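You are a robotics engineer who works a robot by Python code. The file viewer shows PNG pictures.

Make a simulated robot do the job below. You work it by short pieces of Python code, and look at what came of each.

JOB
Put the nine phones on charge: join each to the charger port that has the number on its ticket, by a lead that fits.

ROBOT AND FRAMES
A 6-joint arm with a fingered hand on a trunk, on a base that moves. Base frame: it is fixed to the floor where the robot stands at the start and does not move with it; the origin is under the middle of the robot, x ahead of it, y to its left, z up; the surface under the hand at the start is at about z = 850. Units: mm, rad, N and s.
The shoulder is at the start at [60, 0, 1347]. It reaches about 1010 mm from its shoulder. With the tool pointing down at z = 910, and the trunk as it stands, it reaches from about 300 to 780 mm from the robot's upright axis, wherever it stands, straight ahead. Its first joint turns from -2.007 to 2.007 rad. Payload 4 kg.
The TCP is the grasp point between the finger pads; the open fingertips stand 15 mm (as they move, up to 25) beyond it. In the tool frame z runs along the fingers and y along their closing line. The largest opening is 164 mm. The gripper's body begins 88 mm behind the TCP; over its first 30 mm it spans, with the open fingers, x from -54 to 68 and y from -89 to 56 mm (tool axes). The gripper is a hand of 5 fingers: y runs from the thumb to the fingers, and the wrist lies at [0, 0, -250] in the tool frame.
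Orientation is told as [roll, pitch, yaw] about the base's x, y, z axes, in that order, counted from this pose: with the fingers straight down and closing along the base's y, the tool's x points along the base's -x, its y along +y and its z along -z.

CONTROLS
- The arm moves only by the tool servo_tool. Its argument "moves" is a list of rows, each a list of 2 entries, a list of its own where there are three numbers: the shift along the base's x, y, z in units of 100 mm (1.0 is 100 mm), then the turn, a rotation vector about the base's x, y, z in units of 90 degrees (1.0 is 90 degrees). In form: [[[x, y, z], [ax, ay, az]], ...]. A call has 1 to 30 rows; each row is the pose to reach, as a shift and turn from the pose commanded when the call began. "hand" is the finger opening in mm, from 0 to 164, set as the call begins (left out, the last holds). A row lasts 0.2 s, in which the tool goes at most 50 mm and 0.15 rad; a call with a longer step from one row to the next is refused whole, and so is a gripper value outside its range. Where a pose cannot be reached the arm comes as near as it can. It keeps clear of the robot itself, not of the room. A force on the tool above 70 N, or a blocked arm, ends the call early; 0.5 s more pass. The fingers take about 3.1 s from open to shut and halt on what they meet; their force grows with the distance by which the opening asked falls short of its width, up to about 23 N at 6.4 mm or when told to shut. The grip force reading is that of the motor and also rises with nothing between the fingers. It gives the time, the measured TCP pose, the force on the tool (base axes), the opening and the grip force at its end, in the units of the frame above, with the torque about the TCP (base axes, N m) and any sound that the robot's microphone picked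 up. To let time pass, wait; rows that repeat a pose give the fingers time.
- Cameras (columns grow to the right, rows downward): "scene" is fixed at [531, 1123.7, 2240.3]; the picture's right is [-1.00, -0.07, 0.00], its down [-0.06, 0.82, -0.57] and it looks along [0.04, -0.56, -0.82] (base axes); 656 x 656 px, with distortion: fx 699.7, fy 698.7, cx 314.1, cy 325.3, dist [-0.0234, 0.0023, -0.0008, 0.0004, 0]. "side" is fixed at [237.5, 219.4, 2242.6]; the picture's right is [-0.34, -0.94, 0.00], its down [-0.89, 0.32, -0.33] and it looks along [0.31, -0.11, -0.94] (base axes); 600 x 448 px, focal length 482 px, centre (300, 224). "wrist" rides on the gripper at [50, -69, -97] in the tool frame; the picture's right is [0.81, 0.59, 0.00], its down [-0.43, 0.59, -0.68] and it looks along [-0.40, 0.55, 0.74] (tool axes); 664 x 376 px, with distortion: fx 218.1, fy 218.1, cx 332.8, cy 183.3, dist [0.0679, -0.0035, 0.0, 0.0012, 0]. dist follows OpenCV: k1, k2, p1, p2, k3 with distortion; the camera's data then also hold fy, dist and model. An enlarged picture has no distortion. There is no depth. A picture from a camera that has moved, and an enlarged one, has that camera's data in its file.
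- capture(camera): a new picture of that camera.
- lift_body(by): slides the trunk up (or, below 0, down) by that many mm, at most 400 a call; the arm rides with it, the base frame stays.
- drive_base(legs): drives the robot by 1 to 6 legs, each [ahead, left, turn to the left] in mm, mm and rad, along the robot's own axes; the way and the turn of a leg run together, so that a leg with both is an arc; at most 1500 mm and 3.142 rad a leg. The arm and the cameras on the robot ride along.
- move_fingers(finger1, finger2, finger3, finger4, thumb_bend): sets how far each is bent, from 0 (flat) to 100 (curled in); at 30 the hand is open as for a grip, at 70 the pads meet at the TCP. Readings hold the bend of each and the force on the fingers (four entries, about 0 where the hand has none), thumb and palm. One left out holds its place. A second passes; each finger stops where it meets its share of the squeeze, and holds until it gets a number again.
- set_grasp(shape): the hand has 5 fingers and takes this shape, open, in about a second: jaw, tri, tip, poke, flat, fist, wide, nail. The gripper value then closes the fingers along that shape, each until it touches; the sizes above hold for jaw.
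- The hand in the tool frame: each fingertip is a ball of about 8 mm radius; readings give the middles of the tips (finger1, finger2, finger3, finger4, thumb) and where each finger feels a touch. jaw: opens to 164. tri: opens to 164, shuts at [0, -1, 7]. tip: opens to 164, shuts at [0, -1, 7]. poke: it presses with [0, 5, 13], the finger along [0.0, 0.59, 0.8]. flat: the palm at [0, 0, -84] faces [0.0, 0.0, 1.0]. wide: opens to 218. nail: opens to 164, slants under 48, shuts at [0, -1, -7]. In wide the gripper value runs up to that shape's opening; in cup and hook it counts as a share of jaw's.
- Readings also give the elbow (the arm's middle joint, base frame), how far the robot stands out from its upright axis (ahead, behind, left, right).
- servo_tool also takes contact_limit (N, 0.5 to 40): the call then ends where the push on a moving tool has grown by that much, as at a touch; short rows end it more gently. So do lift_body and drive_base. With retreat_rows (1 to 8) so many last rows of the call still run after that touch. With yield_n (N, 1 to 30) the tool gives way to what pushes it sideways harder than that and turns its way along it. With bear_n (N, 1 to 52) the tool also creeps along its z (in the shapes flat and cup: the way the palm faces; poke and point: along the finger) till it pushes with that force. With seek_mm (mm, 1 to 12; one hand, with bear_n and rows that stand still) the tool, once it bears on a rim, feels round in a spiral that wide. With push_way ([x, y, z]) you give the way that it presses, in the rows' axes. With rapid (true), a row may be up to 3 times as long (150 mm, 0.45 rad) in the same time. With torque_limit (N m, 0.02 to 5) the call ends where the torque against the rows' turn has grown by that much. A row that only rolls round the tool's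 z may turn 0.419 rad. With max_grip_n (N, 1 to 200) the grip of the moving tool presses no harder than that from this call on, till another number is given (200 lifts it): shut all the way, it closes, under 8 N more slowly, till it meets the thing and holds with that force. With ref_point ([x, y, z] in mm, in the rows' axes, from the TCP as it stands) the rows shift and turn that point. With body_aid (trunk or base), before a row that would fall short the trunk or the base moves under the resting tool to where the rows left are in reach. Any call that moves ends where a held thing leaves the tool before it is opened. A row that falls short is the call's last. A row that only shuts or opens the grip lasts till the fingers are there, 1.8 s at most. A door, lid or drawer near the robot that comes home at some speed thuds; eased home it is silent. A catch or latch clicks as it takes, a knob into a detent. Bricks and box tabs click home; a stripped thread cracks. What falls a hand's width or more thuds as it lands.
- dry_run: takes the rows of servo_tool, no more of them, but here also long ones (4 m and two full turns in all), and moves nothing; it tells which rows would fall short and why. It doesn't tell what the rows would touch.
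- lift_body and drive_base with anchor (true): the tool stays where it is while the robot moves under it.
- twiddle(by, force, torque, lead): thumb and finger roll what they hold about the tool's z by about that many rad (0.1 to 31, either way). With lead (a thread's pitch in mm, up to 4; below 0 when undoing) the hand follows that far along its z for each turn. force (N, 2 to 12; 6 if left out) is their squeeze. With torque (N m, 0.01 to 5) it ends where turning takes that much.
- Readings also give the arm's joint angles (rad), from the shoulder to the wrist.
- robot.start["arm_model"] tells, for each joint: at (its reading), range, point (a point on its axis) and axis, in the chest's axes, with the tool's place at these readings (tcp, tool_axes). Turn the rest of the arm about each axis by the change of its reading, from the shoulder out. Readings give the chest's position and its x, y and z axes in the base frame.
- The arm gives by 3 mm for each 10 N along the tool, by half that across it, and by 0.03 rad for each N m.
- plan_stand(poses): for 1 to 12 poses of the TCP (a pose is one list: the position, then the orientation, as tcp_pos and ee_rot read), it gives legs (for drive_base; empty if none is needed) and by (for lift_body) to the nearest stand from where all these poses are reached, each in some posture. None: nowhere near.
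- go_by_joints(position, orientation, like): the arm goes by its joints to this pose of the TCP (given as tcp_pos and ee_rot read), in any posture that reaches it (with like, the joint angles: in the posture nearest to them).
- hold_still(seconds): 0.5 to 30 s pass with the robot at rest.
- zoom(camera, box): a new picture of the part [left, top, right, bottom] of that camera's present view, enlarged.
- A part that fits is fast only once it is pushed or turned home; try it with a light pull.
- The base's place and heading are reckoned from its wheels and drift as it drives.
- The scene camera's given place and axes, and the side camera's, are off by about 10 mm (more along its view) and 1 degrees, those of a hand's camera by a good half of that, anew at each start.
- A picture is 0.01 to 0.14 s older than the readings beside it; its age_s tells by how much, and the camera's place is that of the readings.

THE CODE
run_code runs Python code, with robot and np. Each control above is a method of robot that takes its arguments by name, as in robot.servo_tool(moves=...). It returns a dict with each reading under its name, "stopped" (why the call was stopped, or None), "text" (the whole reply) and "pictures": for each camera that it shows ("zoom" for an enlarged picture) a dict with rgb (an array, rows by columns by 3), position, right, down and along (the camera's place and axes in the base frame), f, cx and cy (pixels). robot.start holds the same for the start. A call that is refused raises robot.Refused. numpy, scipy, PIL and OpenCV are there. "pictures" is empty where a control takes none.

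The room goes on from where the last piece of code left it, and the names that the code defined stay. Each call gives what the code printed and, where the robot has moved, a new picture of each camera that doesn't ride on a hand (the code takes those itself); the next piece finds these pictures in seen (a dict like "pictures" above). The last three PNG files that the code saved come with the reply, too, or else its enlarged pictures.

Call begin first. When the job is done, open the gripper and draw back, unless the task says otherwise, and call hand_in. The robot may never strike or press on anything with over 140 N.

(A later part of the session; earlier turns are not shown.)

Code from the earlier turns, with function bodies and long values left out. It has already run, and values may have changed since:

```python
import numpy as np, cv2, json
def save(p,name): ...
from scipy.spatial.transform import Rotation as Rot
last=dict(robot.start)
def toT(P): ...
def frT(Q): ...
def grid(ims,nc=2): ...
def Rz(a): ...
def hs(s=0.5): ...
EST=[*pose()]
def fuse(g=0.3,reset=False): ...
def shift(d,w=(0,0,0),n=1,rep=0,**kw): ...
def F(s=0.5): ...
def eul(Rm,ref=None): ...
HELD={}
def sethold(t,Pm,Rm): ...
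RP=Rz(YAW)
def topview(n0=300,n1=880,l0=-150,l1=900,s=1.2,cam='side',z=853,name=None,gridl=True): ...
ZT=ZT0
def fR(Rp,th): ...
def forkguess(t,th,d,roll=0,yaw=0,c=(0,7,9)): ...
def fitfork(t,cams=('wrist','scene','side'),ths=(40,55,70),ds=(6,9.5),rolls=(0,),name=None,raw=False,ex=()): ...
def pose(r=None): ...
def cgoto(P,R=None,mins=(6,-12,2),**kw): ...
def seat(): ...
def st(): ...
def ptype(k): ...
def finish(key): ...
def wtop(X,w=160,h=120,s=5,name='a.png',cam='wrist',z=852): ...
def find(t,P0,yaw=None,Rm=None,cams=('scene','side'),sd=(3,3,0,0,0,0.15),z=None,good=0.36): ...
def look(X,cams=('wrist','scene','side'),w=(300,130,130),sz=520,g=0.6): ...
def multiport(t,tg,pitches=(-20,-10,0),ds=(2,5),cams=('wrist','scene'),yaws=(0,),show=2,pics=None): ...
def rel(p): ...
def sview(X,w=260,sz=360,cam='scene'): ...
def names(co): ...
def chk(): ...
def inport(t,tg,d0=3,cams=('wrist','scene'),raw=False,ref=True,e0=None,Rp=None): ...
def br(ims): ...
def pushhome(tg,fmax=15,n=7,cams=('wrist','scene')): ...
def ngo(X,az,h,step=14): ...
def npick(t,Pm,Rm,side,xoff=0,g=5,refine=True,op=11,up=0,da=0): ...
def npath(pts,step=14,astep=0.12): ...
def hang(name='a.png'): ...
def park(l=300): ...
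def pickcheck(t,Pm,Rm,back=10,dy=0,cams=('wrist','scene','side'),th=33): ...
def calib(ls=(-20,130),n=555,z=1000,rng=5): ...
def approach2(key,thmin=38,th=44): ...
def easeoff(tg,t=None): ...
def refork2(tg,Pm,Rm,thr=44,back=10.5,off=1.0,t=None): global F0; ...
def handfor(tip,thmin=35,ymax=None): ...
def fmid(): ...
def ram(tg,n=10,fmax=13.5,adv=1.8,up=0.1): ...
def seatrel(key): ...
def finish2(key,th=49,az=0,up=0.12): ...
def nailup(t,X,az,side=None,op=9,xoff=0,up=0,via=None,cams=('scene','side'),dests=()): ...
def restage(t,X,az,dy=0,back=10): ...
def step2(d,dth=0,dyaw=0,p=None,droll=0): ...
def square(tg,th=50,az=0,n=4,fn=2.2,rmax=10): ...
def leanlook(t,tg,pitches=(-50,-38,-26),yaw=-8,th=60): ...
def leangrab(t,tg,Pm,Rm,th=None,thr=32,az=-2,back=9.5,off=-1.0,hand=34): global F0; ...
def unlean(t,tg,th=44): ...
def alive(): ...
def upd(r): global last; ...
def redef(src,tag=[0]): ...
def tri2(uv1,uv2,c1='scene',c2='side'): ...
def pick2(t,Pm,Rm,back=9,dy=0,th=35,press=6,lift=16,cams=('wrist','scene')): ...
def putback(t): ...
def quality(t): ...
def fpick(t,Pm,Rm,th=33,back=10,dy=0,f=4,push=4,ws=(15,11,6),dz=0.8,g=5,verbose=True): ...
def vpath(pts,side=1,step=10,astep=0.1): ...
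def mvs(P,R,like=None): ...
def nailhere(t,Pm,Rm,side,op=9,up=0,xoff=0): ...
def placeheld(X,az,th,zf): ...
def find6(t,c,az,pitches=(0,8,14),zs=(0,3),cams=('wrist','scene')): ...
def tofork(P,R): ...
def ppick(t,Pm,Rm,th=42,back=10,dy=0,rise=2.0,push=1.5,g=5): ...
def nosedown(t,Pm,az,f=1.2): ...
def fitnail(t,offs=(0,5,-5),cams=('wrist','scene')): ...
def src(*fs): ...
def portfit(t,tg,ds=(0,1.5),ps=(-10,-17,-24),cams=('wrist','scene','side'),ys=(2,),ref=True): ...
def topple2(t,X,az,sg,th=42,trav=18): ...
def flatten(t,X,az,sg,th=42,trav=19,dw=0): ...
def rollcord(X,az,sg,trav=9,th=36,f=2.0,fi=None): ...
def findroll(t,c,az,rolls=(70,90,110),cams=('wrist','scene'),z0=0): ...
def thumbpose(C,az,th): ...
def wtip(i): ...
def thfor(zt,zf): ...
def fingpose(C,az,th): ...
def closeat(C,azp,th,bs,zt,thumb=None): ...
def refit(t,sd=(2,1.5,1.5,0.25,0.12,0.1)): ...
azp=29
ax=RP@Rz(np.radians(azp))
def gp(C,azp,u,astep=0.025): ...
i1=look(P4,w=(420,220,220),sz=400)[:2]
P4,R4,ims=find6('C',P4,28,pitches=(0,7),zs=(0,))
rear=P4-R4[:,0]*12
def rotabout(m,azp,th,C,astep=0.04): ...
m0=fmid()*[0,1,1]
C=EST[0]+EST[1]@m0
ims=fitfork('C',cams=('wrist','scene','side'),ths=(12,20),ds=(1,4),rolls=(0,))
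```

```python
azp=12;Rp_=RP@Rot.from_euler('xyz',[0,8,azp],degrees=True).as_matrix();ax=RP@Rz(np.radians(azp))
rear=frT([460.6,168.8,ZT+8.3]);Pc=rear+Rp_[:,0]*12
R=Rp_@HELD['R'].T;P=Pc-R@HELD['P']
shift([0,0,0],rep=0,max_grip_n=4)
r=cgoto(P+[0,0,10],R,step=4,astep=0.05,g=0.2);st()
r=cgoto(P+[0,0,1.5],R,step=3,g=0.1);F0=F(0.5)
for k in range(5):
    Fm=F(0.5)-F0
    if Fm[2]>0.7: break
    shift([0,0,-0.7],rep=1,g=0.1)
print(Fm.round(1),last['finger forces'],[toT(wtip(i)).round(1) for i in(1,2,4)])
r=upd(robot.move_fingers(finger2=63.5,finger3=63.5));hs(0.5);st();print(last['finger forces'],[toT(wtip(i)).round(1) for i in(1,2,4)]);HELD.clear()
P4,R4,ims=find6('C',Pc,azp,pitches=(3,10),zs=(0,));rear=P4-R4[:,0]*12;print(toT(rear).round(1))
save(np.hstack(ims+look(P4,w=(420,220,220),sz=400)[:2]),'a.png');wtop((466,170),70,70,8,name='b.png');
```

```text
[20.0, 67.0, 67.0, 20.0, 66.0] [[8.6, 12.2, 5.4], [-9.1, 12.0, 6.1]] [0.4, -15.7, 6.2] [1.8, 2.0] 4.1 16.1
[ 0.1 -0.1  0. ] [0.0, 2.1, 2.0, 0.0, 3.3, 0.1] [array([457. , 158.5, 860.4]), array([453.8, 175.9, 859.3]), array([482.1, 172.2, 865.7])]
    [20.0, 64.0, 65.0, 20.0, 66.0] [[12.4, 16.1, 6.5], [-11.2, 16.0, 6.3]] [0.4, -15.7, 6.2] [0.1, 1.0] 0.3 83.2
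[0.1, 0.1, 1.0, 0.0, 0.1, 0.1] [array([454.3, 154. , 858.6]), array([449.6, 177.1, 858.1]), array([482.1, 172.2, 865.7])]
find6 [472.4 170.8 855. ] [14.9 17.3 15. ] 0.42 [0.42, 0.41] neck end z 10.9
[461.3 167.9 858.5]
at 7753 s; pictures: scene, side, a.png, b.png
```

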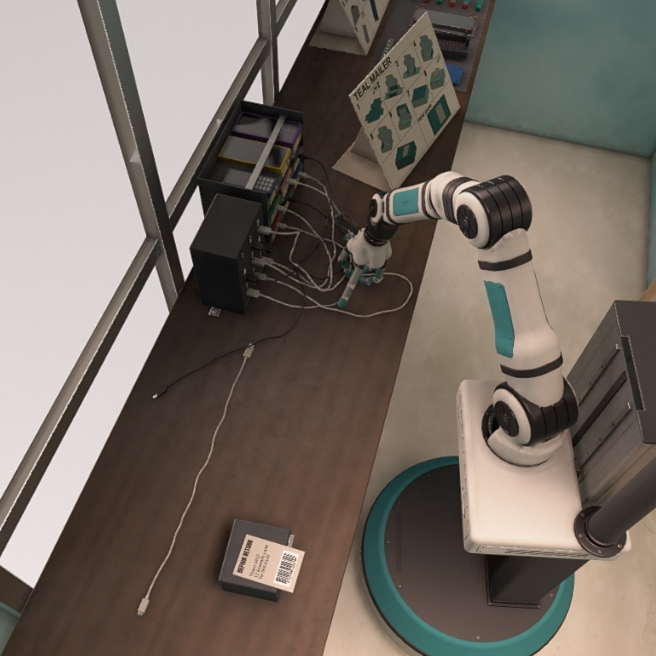

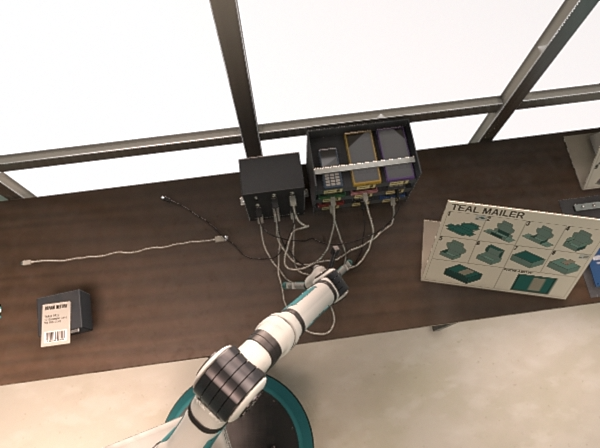

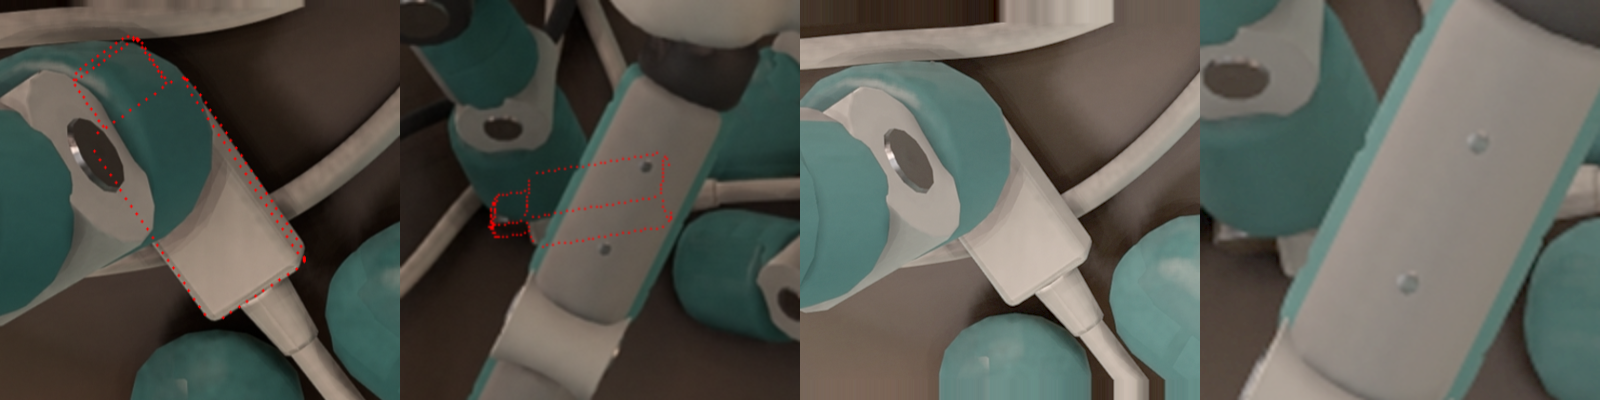

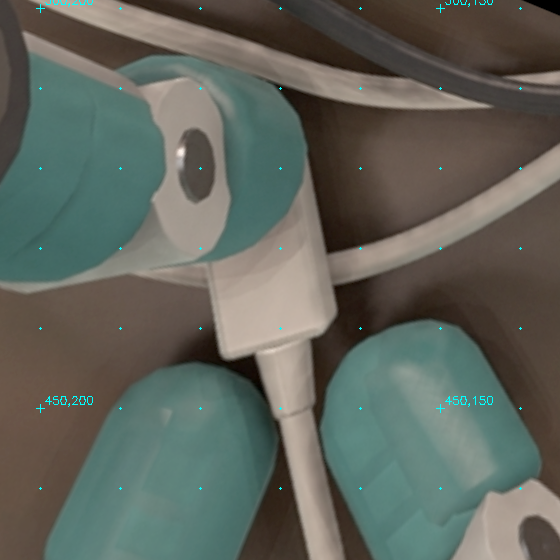

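```python
azp=13;ax=RP@Rz(np.radians(azp));rear=frT([460.8,167.8,858])
shift([0,0,2.3],rep=1,g=0.1);r=upd(robot.move_fingers(thumb_bend=69));hs(0.5);print(last['finger forces'],toT(wtip(4)).round(1))
def tp(Ct,azp,zf,astep=0.03):
    for k in range(3):
        th=thfor(Ct[2],zf);P,R=thumbpose(Ct,azp,th);r=cgoto(P,R,step=2,astep=astep,g=0.1)
        if not (r and r.get('stopped')): break
    hs(0.5);print(round(th,1),last['finger forces'][:5],[toT(wtip(i)).round(1) for i in(1,2,4)])
Ct=rear+ax[:,0]*10.5;Ct[2]=868.8;tp(Ct,azp,860.3)
P4,R4,ims=find6('C',P4,azp,pitches=(3,10),zs=(0,));rear=P4-R4[:,0]*12;print(toT(rear).round(1))
save(np.hstack(ims+look(P4,w=(420,220,220),sz=400)[:2]),'a.png');wtop((466,170),70,70,8,name='b.png');
```

```text
[0.0, 0.1, 0.0, 0.1, 0.3, 0.0] [477.1 171.4 866.2]
18.6 [0.0, 0.2, 0.0, 0.0, 0.1] [array([448.4, 152.1, 859.5]), array([441.5, 177.2, 861.2]), array([470.9, 170.1, 868.9])]
find6 [471.3 170.2 859.4] [21.3 -2.6 15.6] 0.18 [0.17, 0.14] neck end z 8.5
[459.8 166.9 858.9]
at 7758 s; pictures: scene, side, a.png, b.png
```

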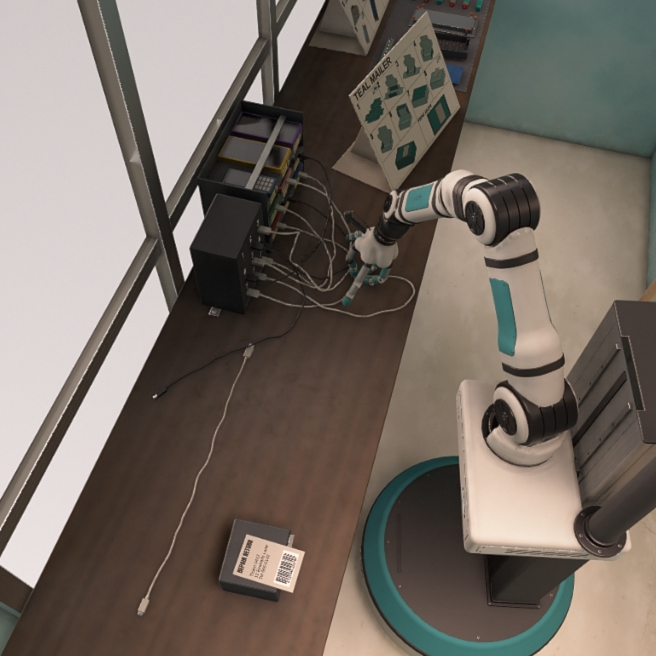

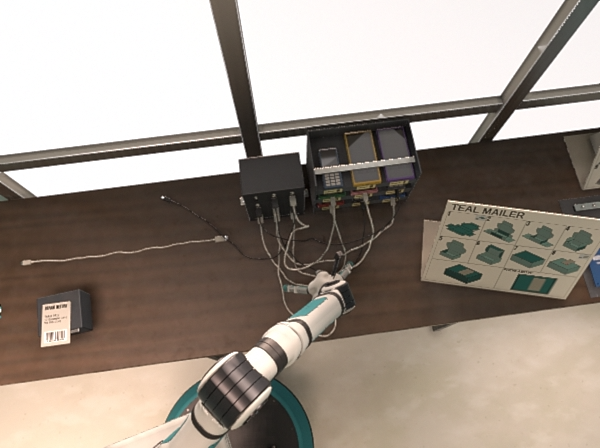

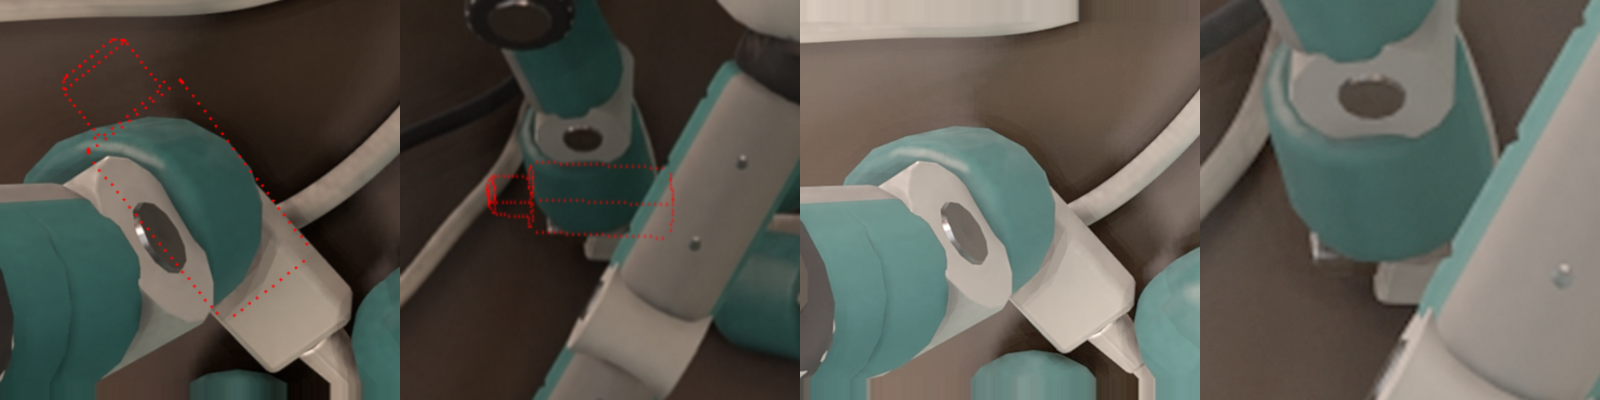

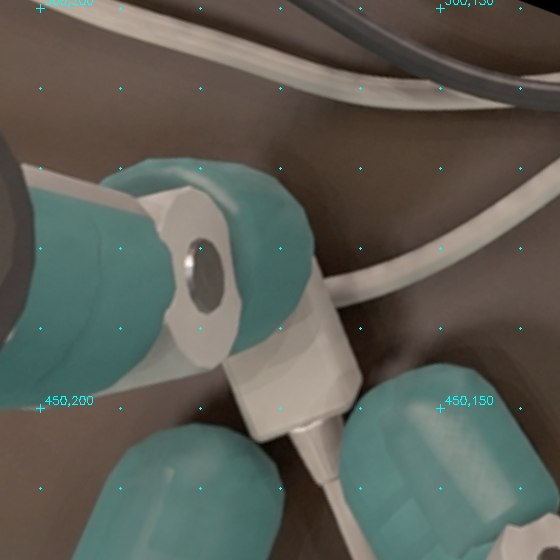

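```python
azp=19;ax=RP@Rz(np.radians(azp));C=EST[0]+EST[1]@(fmid()*[0,1,1]);C[2]=860.2
gp(C+ax[:,0]*8+ax[:,1]*0.5,azp,9.3);gp(C+ax[:,0]*15+ax[:,1]*0.5,azp,8.0);st()
P4,R4,ims=find6('C',C+ax[:,0]*33.5+[0,0,-4],azp,pitches=(3,10),zs=(0,));rear=P4-R4[:,0]*12;print(toT(rear).round(1))
save(np.hstack(ims+look(P4,w=(420,220,220),sz=400)[:2]),'a.png');wtop((466,170),70,70,8,name='b.png');
```

```text
[0.0, 0.2, 0.1, 0.0, 0.0] 84.6 0.2 [array([456.2, 154.9, 859.5]), array([447.6, 180. , 861. ]), array([477.4, 175.8, 869.5])]
[0.0, 0.1, 0.1, 0.0, 0.0] 84.6 0.0 [array([463.2, 157.3, 859.4]), array([454.7, 182.1, 860.9]), array([484.8, 178.5, 868.1])]
    [20.0, 63.0, 63.0, 20.0, 69.0] [[13.2, 18.3, 6.7], [-13.0, 17.9, 5.3]] [0.2, -10.3, 6.7] [0.1, 0.1] 0.0 84.6
find6 [477.7 175.1 856.5] [ 2.  -4.  17.4] 0.28 [0.29, 0.25] neck end z 5.1
[466.3 171.6 855.7]
at 7762 s; pictures: scene, side, a.png, b.png
```

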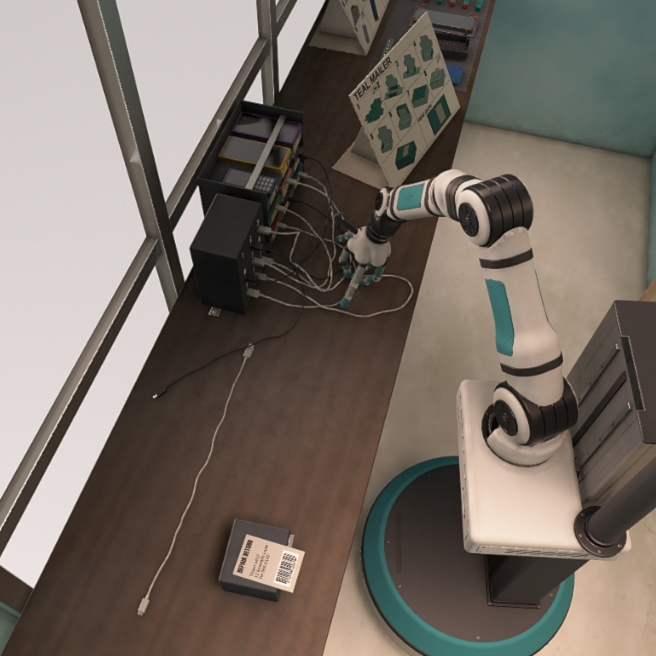

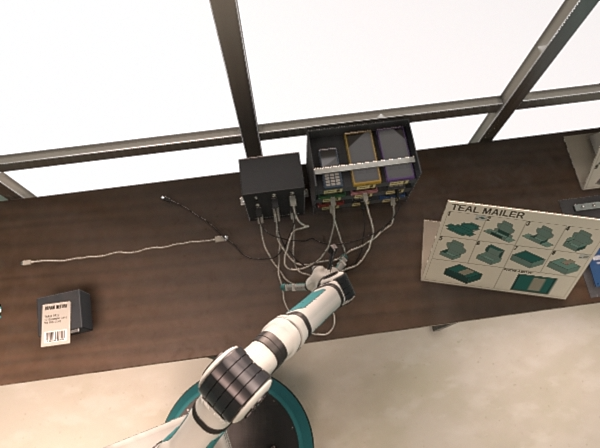

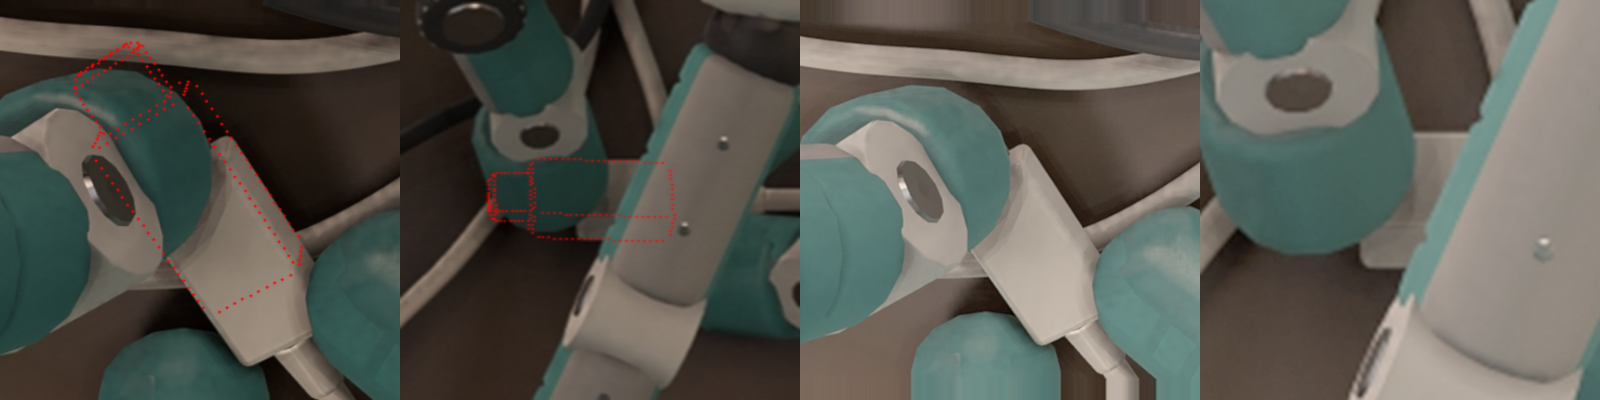

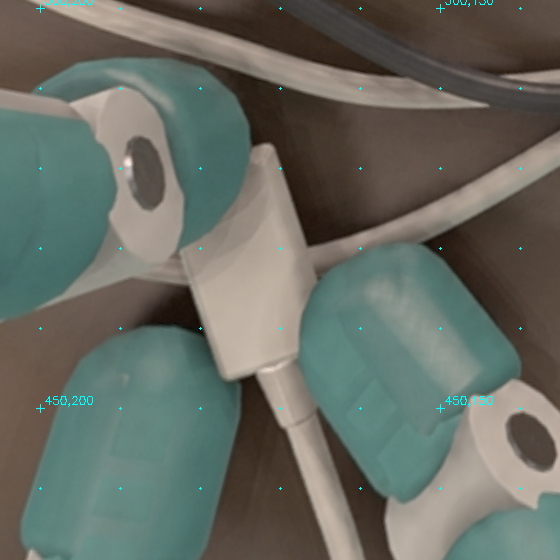

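```python
r=upd(robot.move_fingers(finger2=61,finger3=61));shift([0,0,6],n=3,rep=1,g=0.1);shift(-ax[:,0]*12+[0,0,14],n=3,rep=1,hand=19,max_grip_n=5);hs()
C=frT([447,165,878]);P,R=fingpose(C,17,33);cgoto(P,R,step=6);hs()
P4,R4,ims=findroll('C',frT([468.5,172,857]),17,rolls=(0,25,50),z0=3);rear=P4-R4[:,0]*12;print(toT(rear).round(1))
save(np.hstack(ims+look(P4,w=(420,220,220),sz=400)[:2]),'a.png');wtop((466,170),70,70,8,name='b.png');topview(300,620,0,400,2,name='c.png');
```

```text
findroll [468.6 166.4 860.2] [53.6 -0.5 12.2] [0.34, 0.3, 0.27]
[456.8 163.8 860.1]
at 7768 s; pictures: scene, side, a.png, b.png, c.png
```

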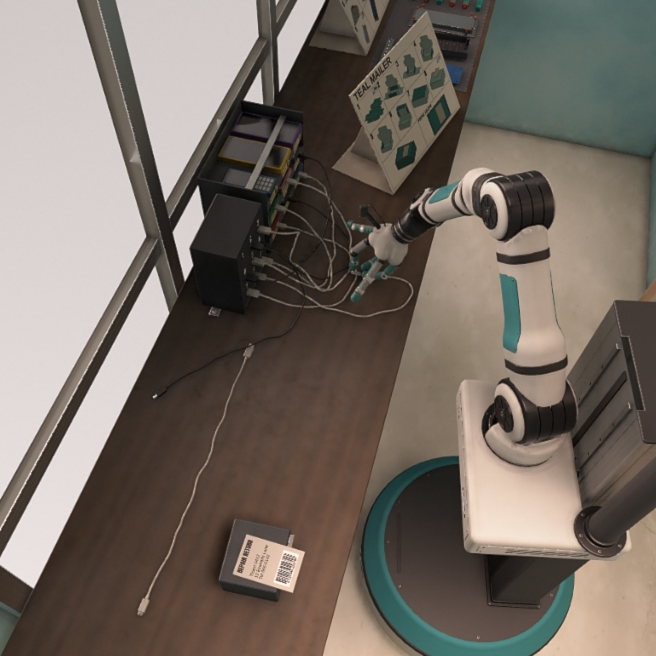

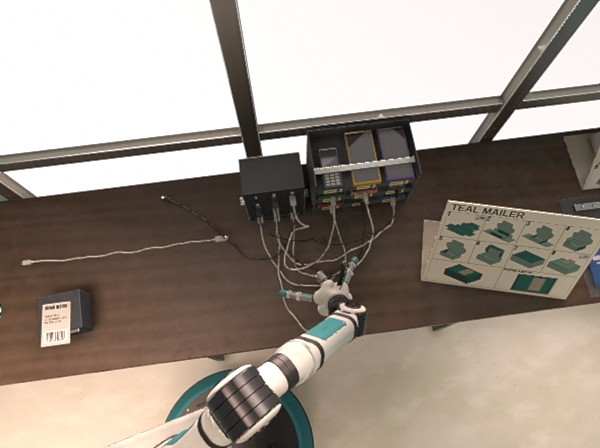

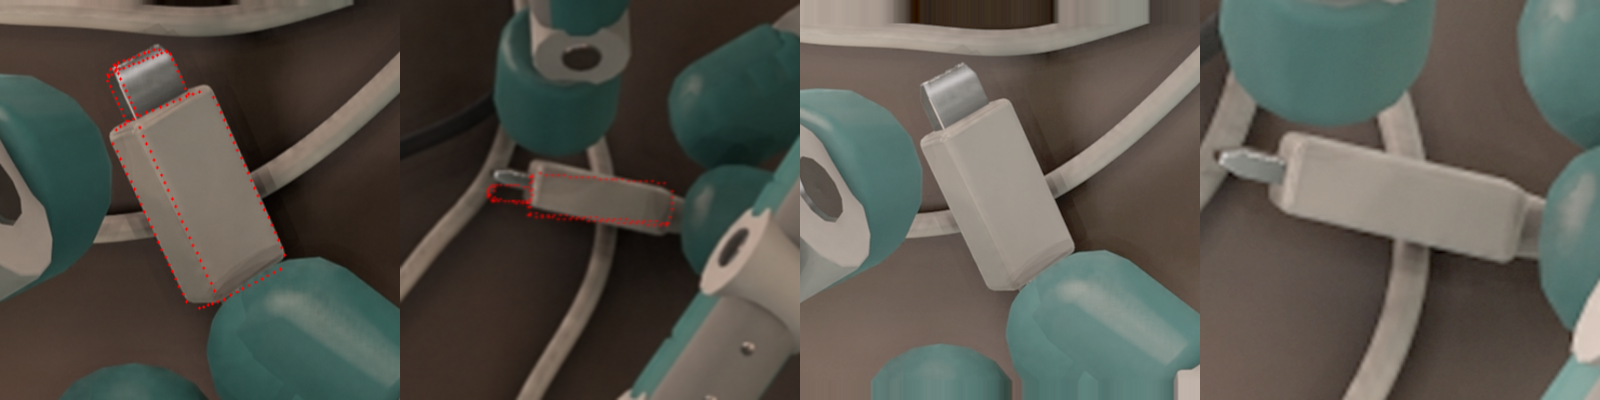

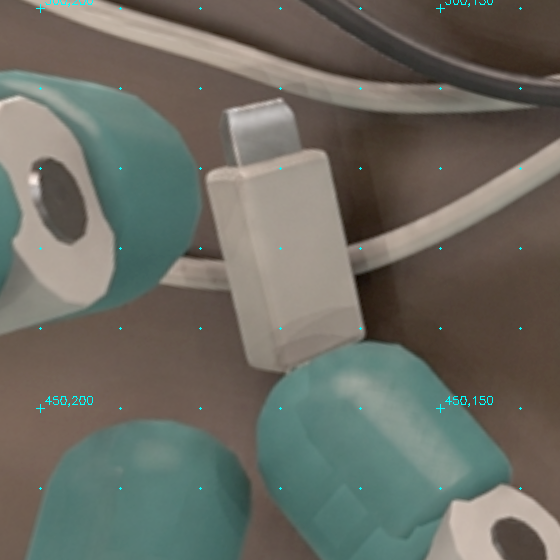

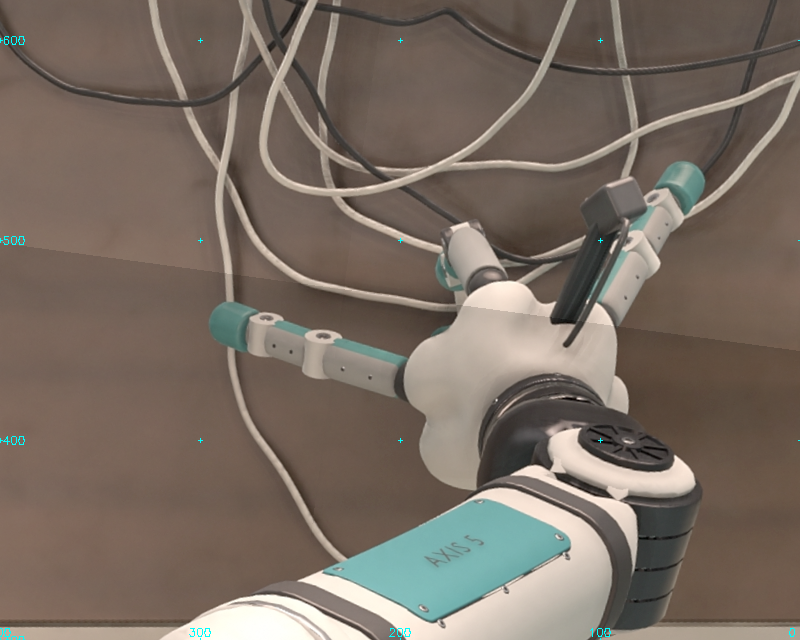

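```python
r=upd(robot.move_fingers(finger2=65.6,finger3=65.6,thumb_bend=60));hs(0.5);st()
P4,R4,ims=findroll('C',frT([468,165.5,860]),12,rolls=(45,55),z0=3.5,cams=('wrist',));rear=P4-R4[:,0]*12;azp=eul(R4)[2];print(toT(rear).round(1))
azp=12;ax=RP@Rz(np.radians(azp))
C=rear-ax[:,0]*12;C[2]=870;P,R=fingpose(C,azp,31.5);cgoto(P,R,step=4,g=0.1);C[2]=860.5;P,R=fingpose(C,azp,31.5);cgoto(P,R,step=3,g=0.1);hs(0.5);print(last['finger forces'])
i1=wtop((466,168),70,70,8,name=None)
shift(ax[:,0]*11,n=6,rep=1,g=0.1);hs(0.5);print(last['finger forces'],[toT(wtip(i)).round(1) for i in(1,2,4)])
i2=wtop((466,168),70,70,8,name=None);save(np.hstack([i1,i2]),'b.png')
P4,R4,ims=findroll('C',P4+ax[:,0]*7,12,rolls=(40,55),z0=3.5);rear=P4-R4[:,0]*12;print(toT(rear).round(1));save(np.hstack(ims),'a.png')
```

```text
[0.0, 65.0, 65.0, 0.0, 60.0] [[11.4, 14.5, 6.0], [-10.5, 15.5, 5.8]] [0.6, -28.2, 7.0] [0.0, 0.0] 0.0 98.0
findroll [468.8 166.5 859.7] [47.6 -3.1 11.7] [0.56, 0.55]
[457.  164.1 859. ]
[0.1, 0.1, 0.1, 0.0, 0.0, 0.1]
[0.0, 0.0, 0.1, 0.0, 0.1, 0.1] [array([458.8, 153. , 860.9]), array([453.3, 174.2, 860.5]), array([492.7, 171.2, 882.3])]
findroll [473.8 167.5 860.1] [52.2 -1.9  8.9] [0.5, 0.49]
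[461.9 165.6 859.7]
at 7774 s; pictures: scene, side, b.png, a.png
```

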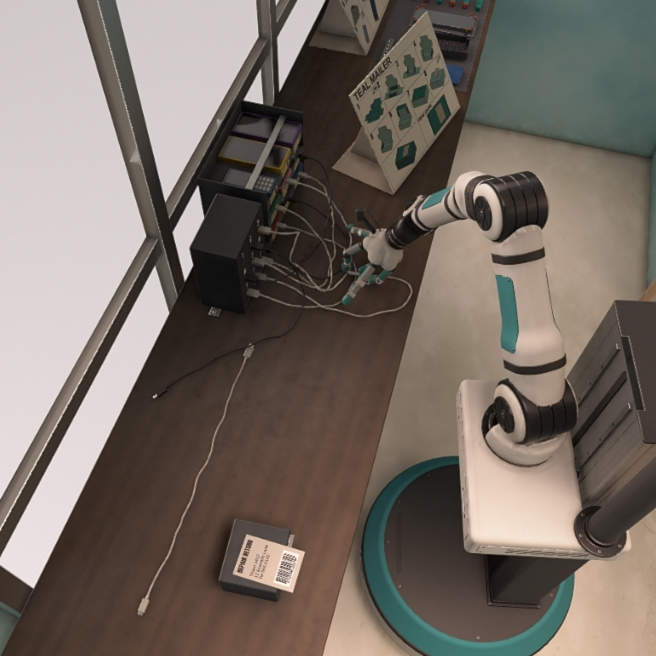

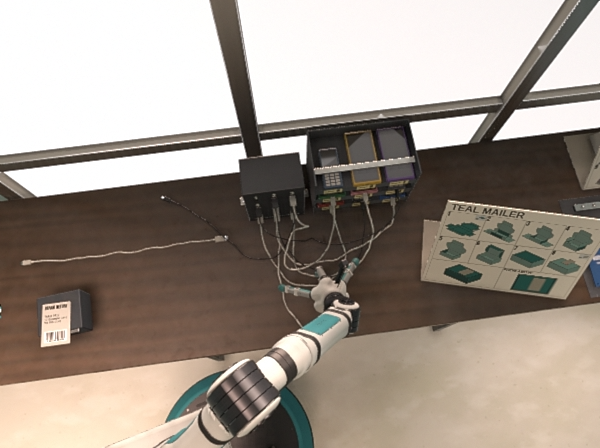

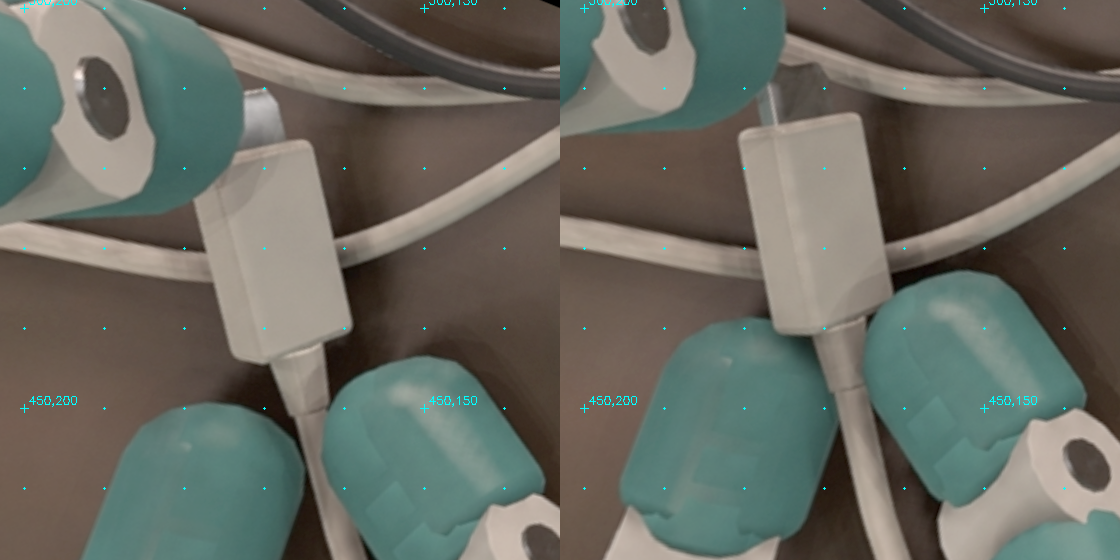

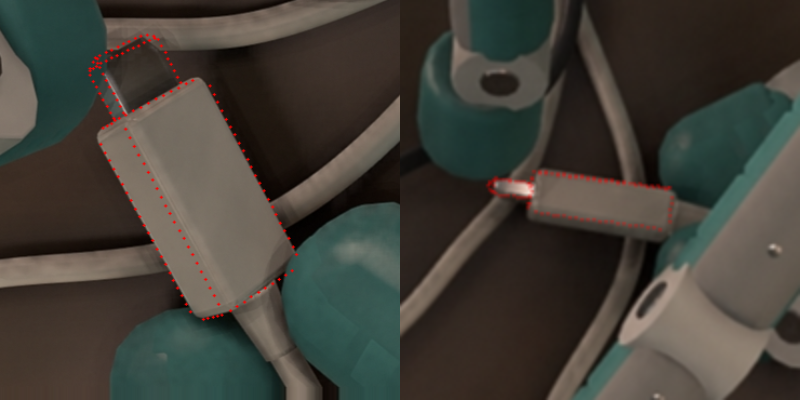

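```python
azp=10;ax=RP@Rz(np.radians(azp))
shift(-ax[:,0]*2.5,rep=1,g=0.1);shift([0,0,11],n=3,rep=1,g=0.1)
r=upd(robot.move_fingers(thumb_bend=71.5));hs(1.0);st()
th=thfor(10.0,0);d=fR(ax,th)@(np.array(last['fingertips'][4])-fmid());print(th,(d@ax).round(1))
C=rear-ax[:,0]*7.8+ax[:,1]*0.3;C[2]=869;P,R=fingpose(C,azp,th);cgoto(P,R,step=3,g=0.1);hs(0.5)
ims=look(P4,w=(420,220,220),sz=400)[:2]
C=C+ax[:,1]*2.5;C[2]=859.9;P,R=fingpose(C,azp,th);cgoto(P,R,step=1.5,g=0.1);hs(0.5);print(last['finger forces'],[toT(wtip(i)).round(1) for i in(1,2,4)]);st()
P5,R5,i2=find6('C',P4+ax[:,1]*3-[0,0,3.5],11,pitches=(2,8),zs=(0,));print(toT(P5-R5[:,0]*12).round(1))
save(grid(ims+i2+look(P5,w=(420,220,220),sz=400)[:2],2),'a.png');wtop((470,168),70,70,8,name='b.png');
```

```text
[0.0, 65.0, 65.0, 0.0, 67.0] [[11.4, 14.5, 6.0], [-10.5, 15.5, 5.8]] [0.2, -11.9, 5.4] [0.1, 0.1] 0.0 100.3
20.75459574144188 [25.   0.3 10. ]
[0.0, 0.1, 0.1, 0.0, 0.1, 0.1] [array([456.6, 157.6, 860.9]), array([452.6, 177.3, 860.3]), array([474. , 170.2, 868.1])]
    [0.0, 66.0, 66.0, 0.0, 70.0] [[9.8, 13.6, 5.6], [-10.3, 14.3, 6.0]] [0.3, -7.0, 5.6] [0.1, 0.1] 0.2 101.7
find6 [473.9 171.4 854.2] [12.3  5.4 16.8] 0.46 [0.45, 0.44] neck end z 6.1
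[462.5 167.9 855.3]
at 7783 s; pictures: scene, side, a.png, b.png
```

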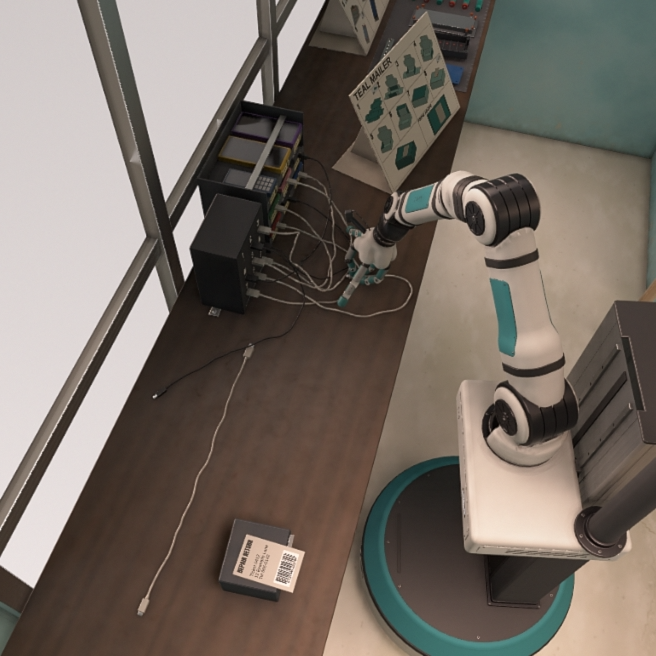

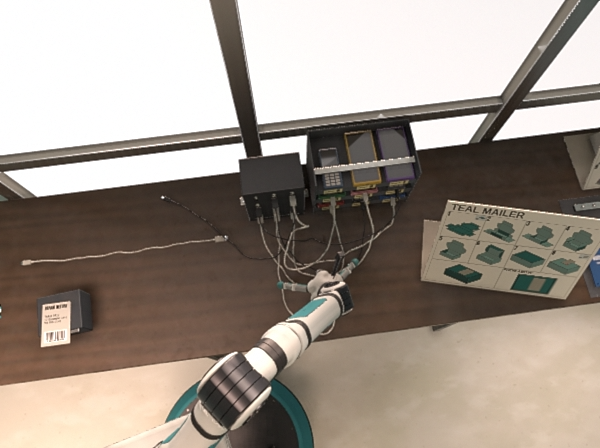

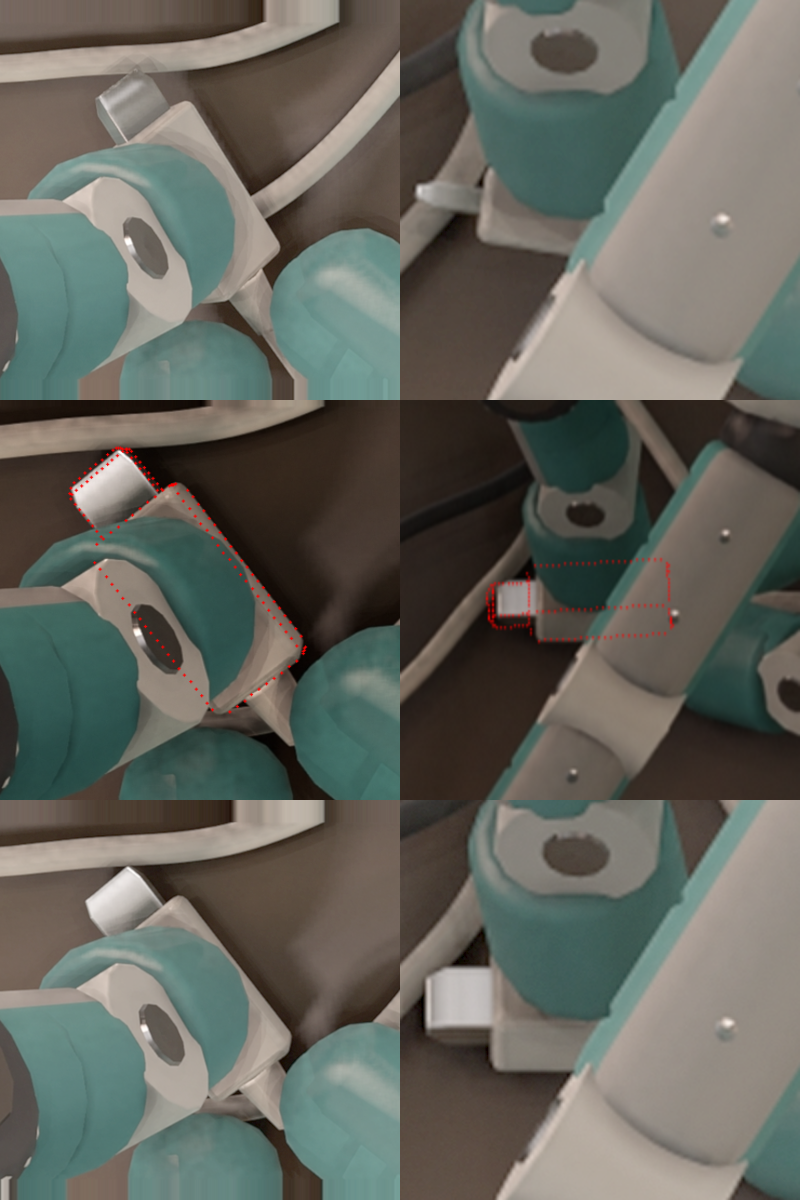

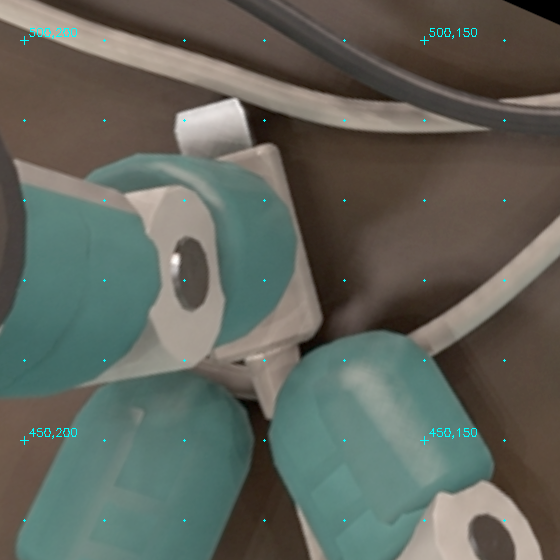

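```python
azp=15;ax=RP@Rz(np.radians(azp));rear=P5-R5[:,0]*12
Ct=wtip(4).copy();Ct[2]=868.0;tp(Ct,azp,858.2);st();print(last.get('touch'))
P5,R5,i2=find6('C',P5,16,pitches=(0,5),zs=(0,));rear=P5-R5[:,0]*12;print(toT(rear).round(1))
save(np.hstack(i2+look(P5-R5[:,0]*14,w=(420,220,220),sz=400)[:2]),'a.png');wtop((462,168),70,70,8,name='b.png');
```

```text
27.3 [0.0, 0.0, 0.1, 0.0, 0.1] [array([458.9, 156.3, 859.1]), array([454.1, 176.1, 858.4]), array([474. , 170.2, 868.3])]
    [0.0, 67.0, 66.0, 0.0, 70.0] [[9.9, 13.3, 5.5], [-10.5, 13.3, 6.3]] [0.3, -7.0, 5.6] [0.0, 0.1] 0.2 101.7
None
find6 [476.4 169.7 853.7] [17.8  0.5 12.9] 0.46 [0.43, 0.43] neck end z 3.9
[464.7 167.  853.8]
at 7785 s; pictures: scene, side, a.png, b.png
```

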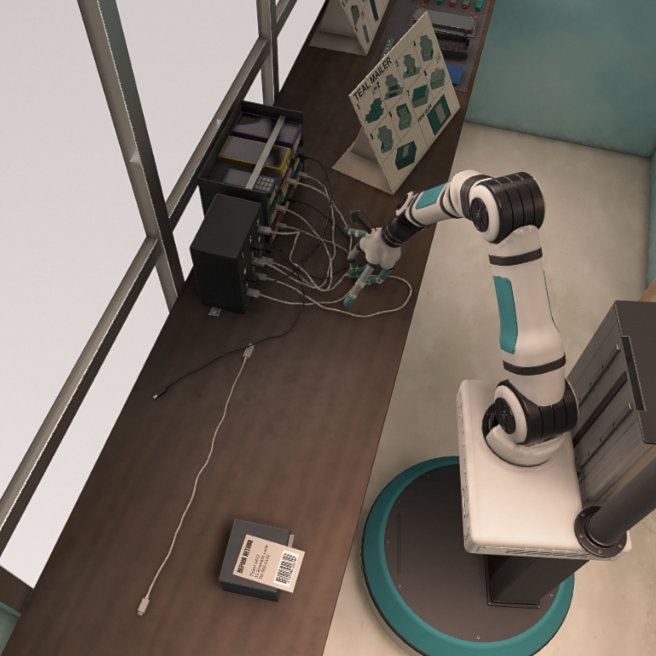

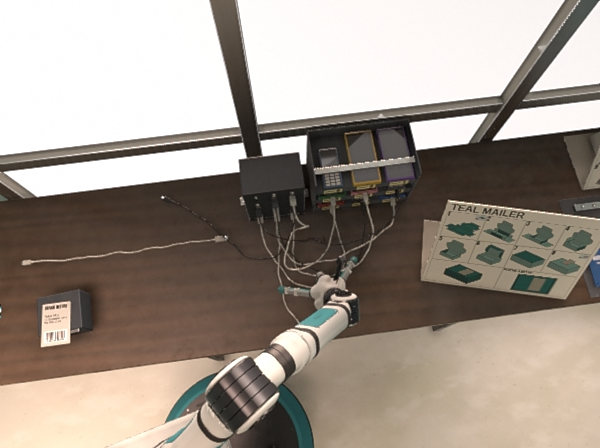

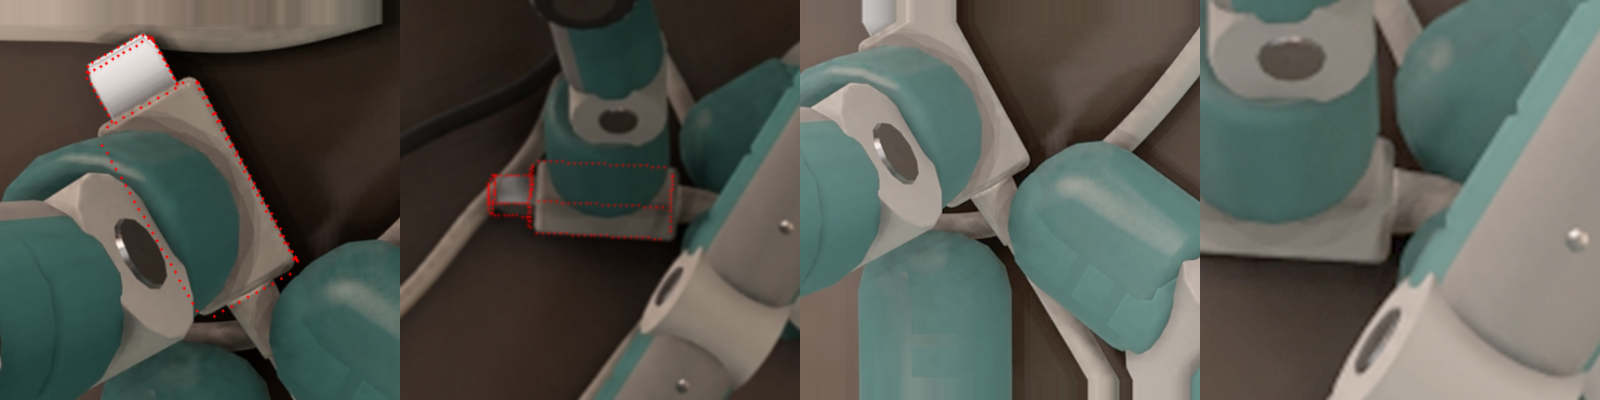

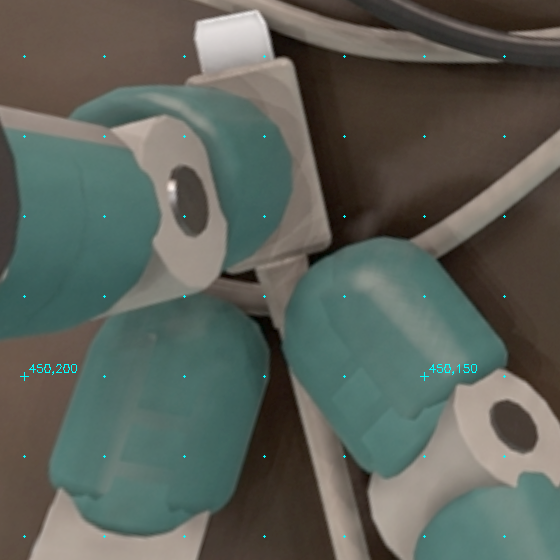

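```python
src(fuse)
for k in range(6):
    shift([0,0,-0.7],rep=1,g=0.0);print(last['finger forces'][:5],[toT(wtip(i)).round(1) for i in(1,2,4)],last.get('touch'))
    if last['finger forces'][4]>0.8 or min(last['finger forces'][1:3])>0.6: break
P5,R5,i2=find6('C',P5,14,pitches=(0,5),zs=(0,));rear=P5-R5[:,0]*12;print(toT(rear).round(1))
save(np.hstack(i2+look(P5-R5[:,0]*14,w=(420,220,220),sz=400)[:2]),'a.png');wtop((462,168),70,70,8,name='b.png');
```

```text
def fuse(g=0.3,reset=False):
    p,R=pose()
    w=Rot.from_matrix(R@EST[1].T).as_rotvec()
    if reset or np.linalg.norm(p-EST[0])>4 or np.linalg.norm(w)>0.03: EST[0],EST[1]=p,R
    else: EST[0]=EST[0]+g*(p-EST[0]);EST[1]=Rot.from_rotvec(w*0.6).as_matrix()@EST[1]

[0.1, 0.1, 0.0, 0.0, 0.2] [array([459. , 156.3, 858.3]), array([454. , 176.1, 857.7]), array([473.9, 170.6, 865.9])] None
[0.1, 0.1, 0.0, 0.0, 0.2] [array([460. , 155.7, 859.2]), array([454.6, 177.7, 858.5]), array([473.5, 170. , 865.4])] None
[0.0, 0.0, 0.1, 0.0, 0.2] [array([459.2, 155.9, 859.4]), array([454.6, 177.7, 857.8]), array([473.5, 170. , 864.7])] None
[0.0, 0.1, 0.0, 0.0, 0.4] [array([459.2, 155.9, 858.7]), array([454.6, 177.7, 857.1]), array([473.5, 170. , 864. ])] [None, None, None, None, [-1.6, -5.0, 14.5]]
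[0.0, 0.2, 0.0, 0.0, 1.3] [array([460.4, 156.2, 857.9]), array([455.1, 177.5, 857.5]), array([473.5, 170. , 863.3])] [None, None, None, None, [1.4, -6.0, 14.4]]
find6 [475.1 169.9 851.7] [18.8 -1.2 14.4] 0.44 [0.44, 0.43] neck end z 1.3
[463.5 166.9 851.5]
at 7789 s; pictures: scene, side, a.png, b.png
```

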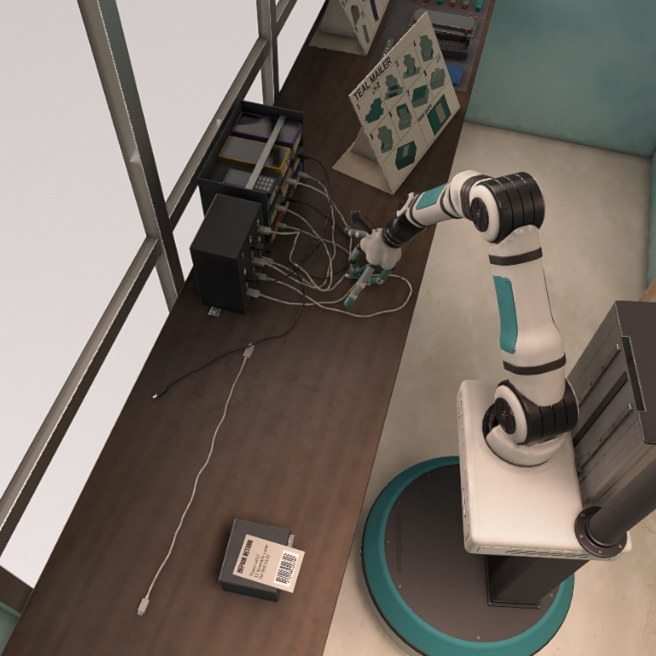

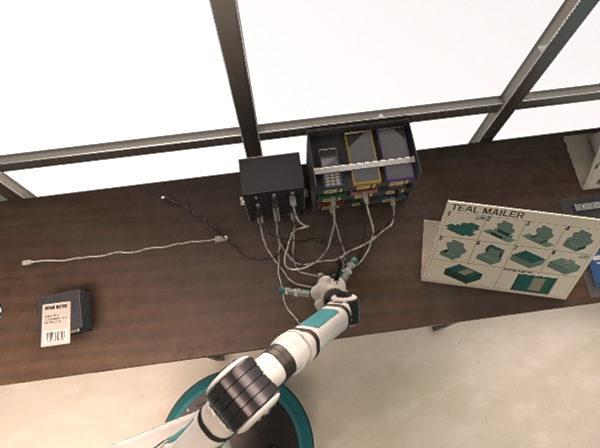

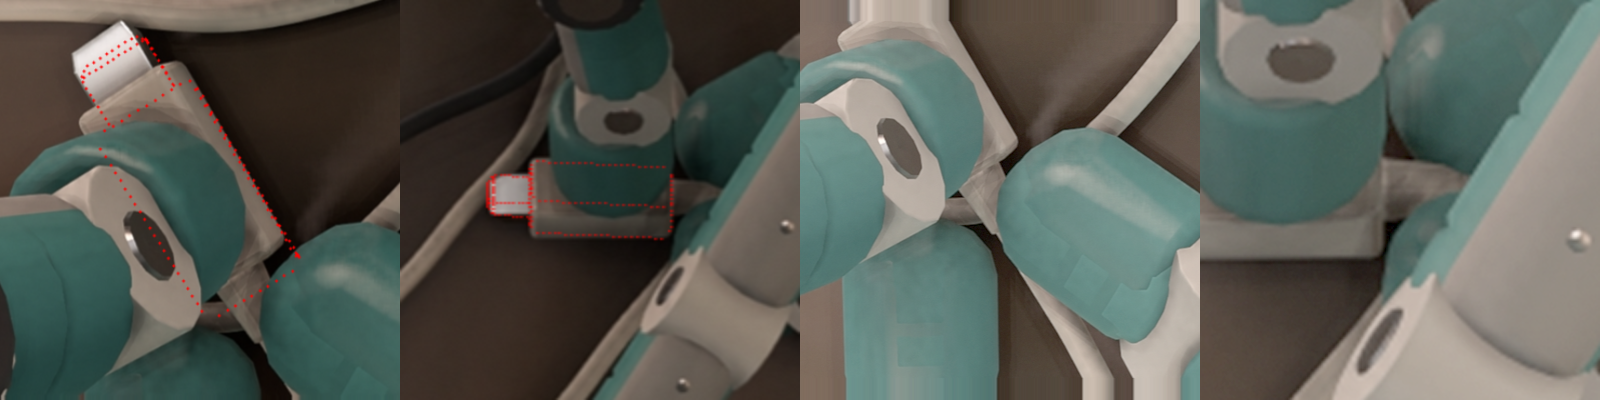

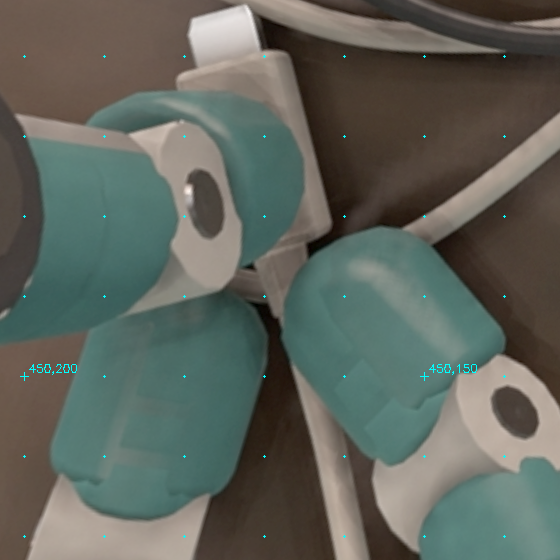

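```python
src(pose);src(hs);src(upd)
hs(1.0);p,Rr=pose();print(toT(p).round(1),toT(EST[0]).round(1),last['tcp_pos'],last['ee_rot'],last['chest position'],last['trunk travel left (down, up)']);st();print(last['finger forces'],last['fingertips'],last['mean force'])
print(np.degrees(Rot.from_matrix(Rr@EST[1].T).as_rotvec()).round(2))
hang('c.png')
```

```text
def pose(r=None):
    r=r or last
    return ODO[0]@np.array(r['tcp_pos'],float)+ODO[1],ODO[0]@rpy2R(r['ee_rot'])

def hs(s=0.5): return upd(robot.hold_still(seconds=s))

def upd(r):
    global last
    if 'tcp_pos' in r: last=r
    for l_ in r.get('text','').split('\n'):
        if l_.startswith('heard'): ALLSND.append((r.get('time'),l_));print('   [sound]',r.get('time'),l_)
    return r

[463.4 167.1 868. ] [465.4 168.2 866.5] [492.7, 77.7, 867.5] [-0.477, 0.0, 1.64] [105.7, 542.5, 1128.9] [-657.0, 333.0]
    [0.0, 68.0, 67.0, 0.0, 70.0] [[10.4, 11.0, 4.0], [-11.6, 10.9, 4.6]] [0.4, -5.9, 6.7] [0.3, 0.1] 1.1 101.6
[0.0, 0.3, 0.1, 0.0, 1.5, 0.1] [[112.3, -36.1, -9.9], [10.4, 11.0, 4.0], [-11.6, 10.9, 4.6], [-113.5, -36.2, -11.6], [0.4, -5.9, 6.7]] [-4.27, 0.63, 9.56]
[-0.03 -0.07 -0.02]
at 7790 s; pictures: scene, side, c.png
```

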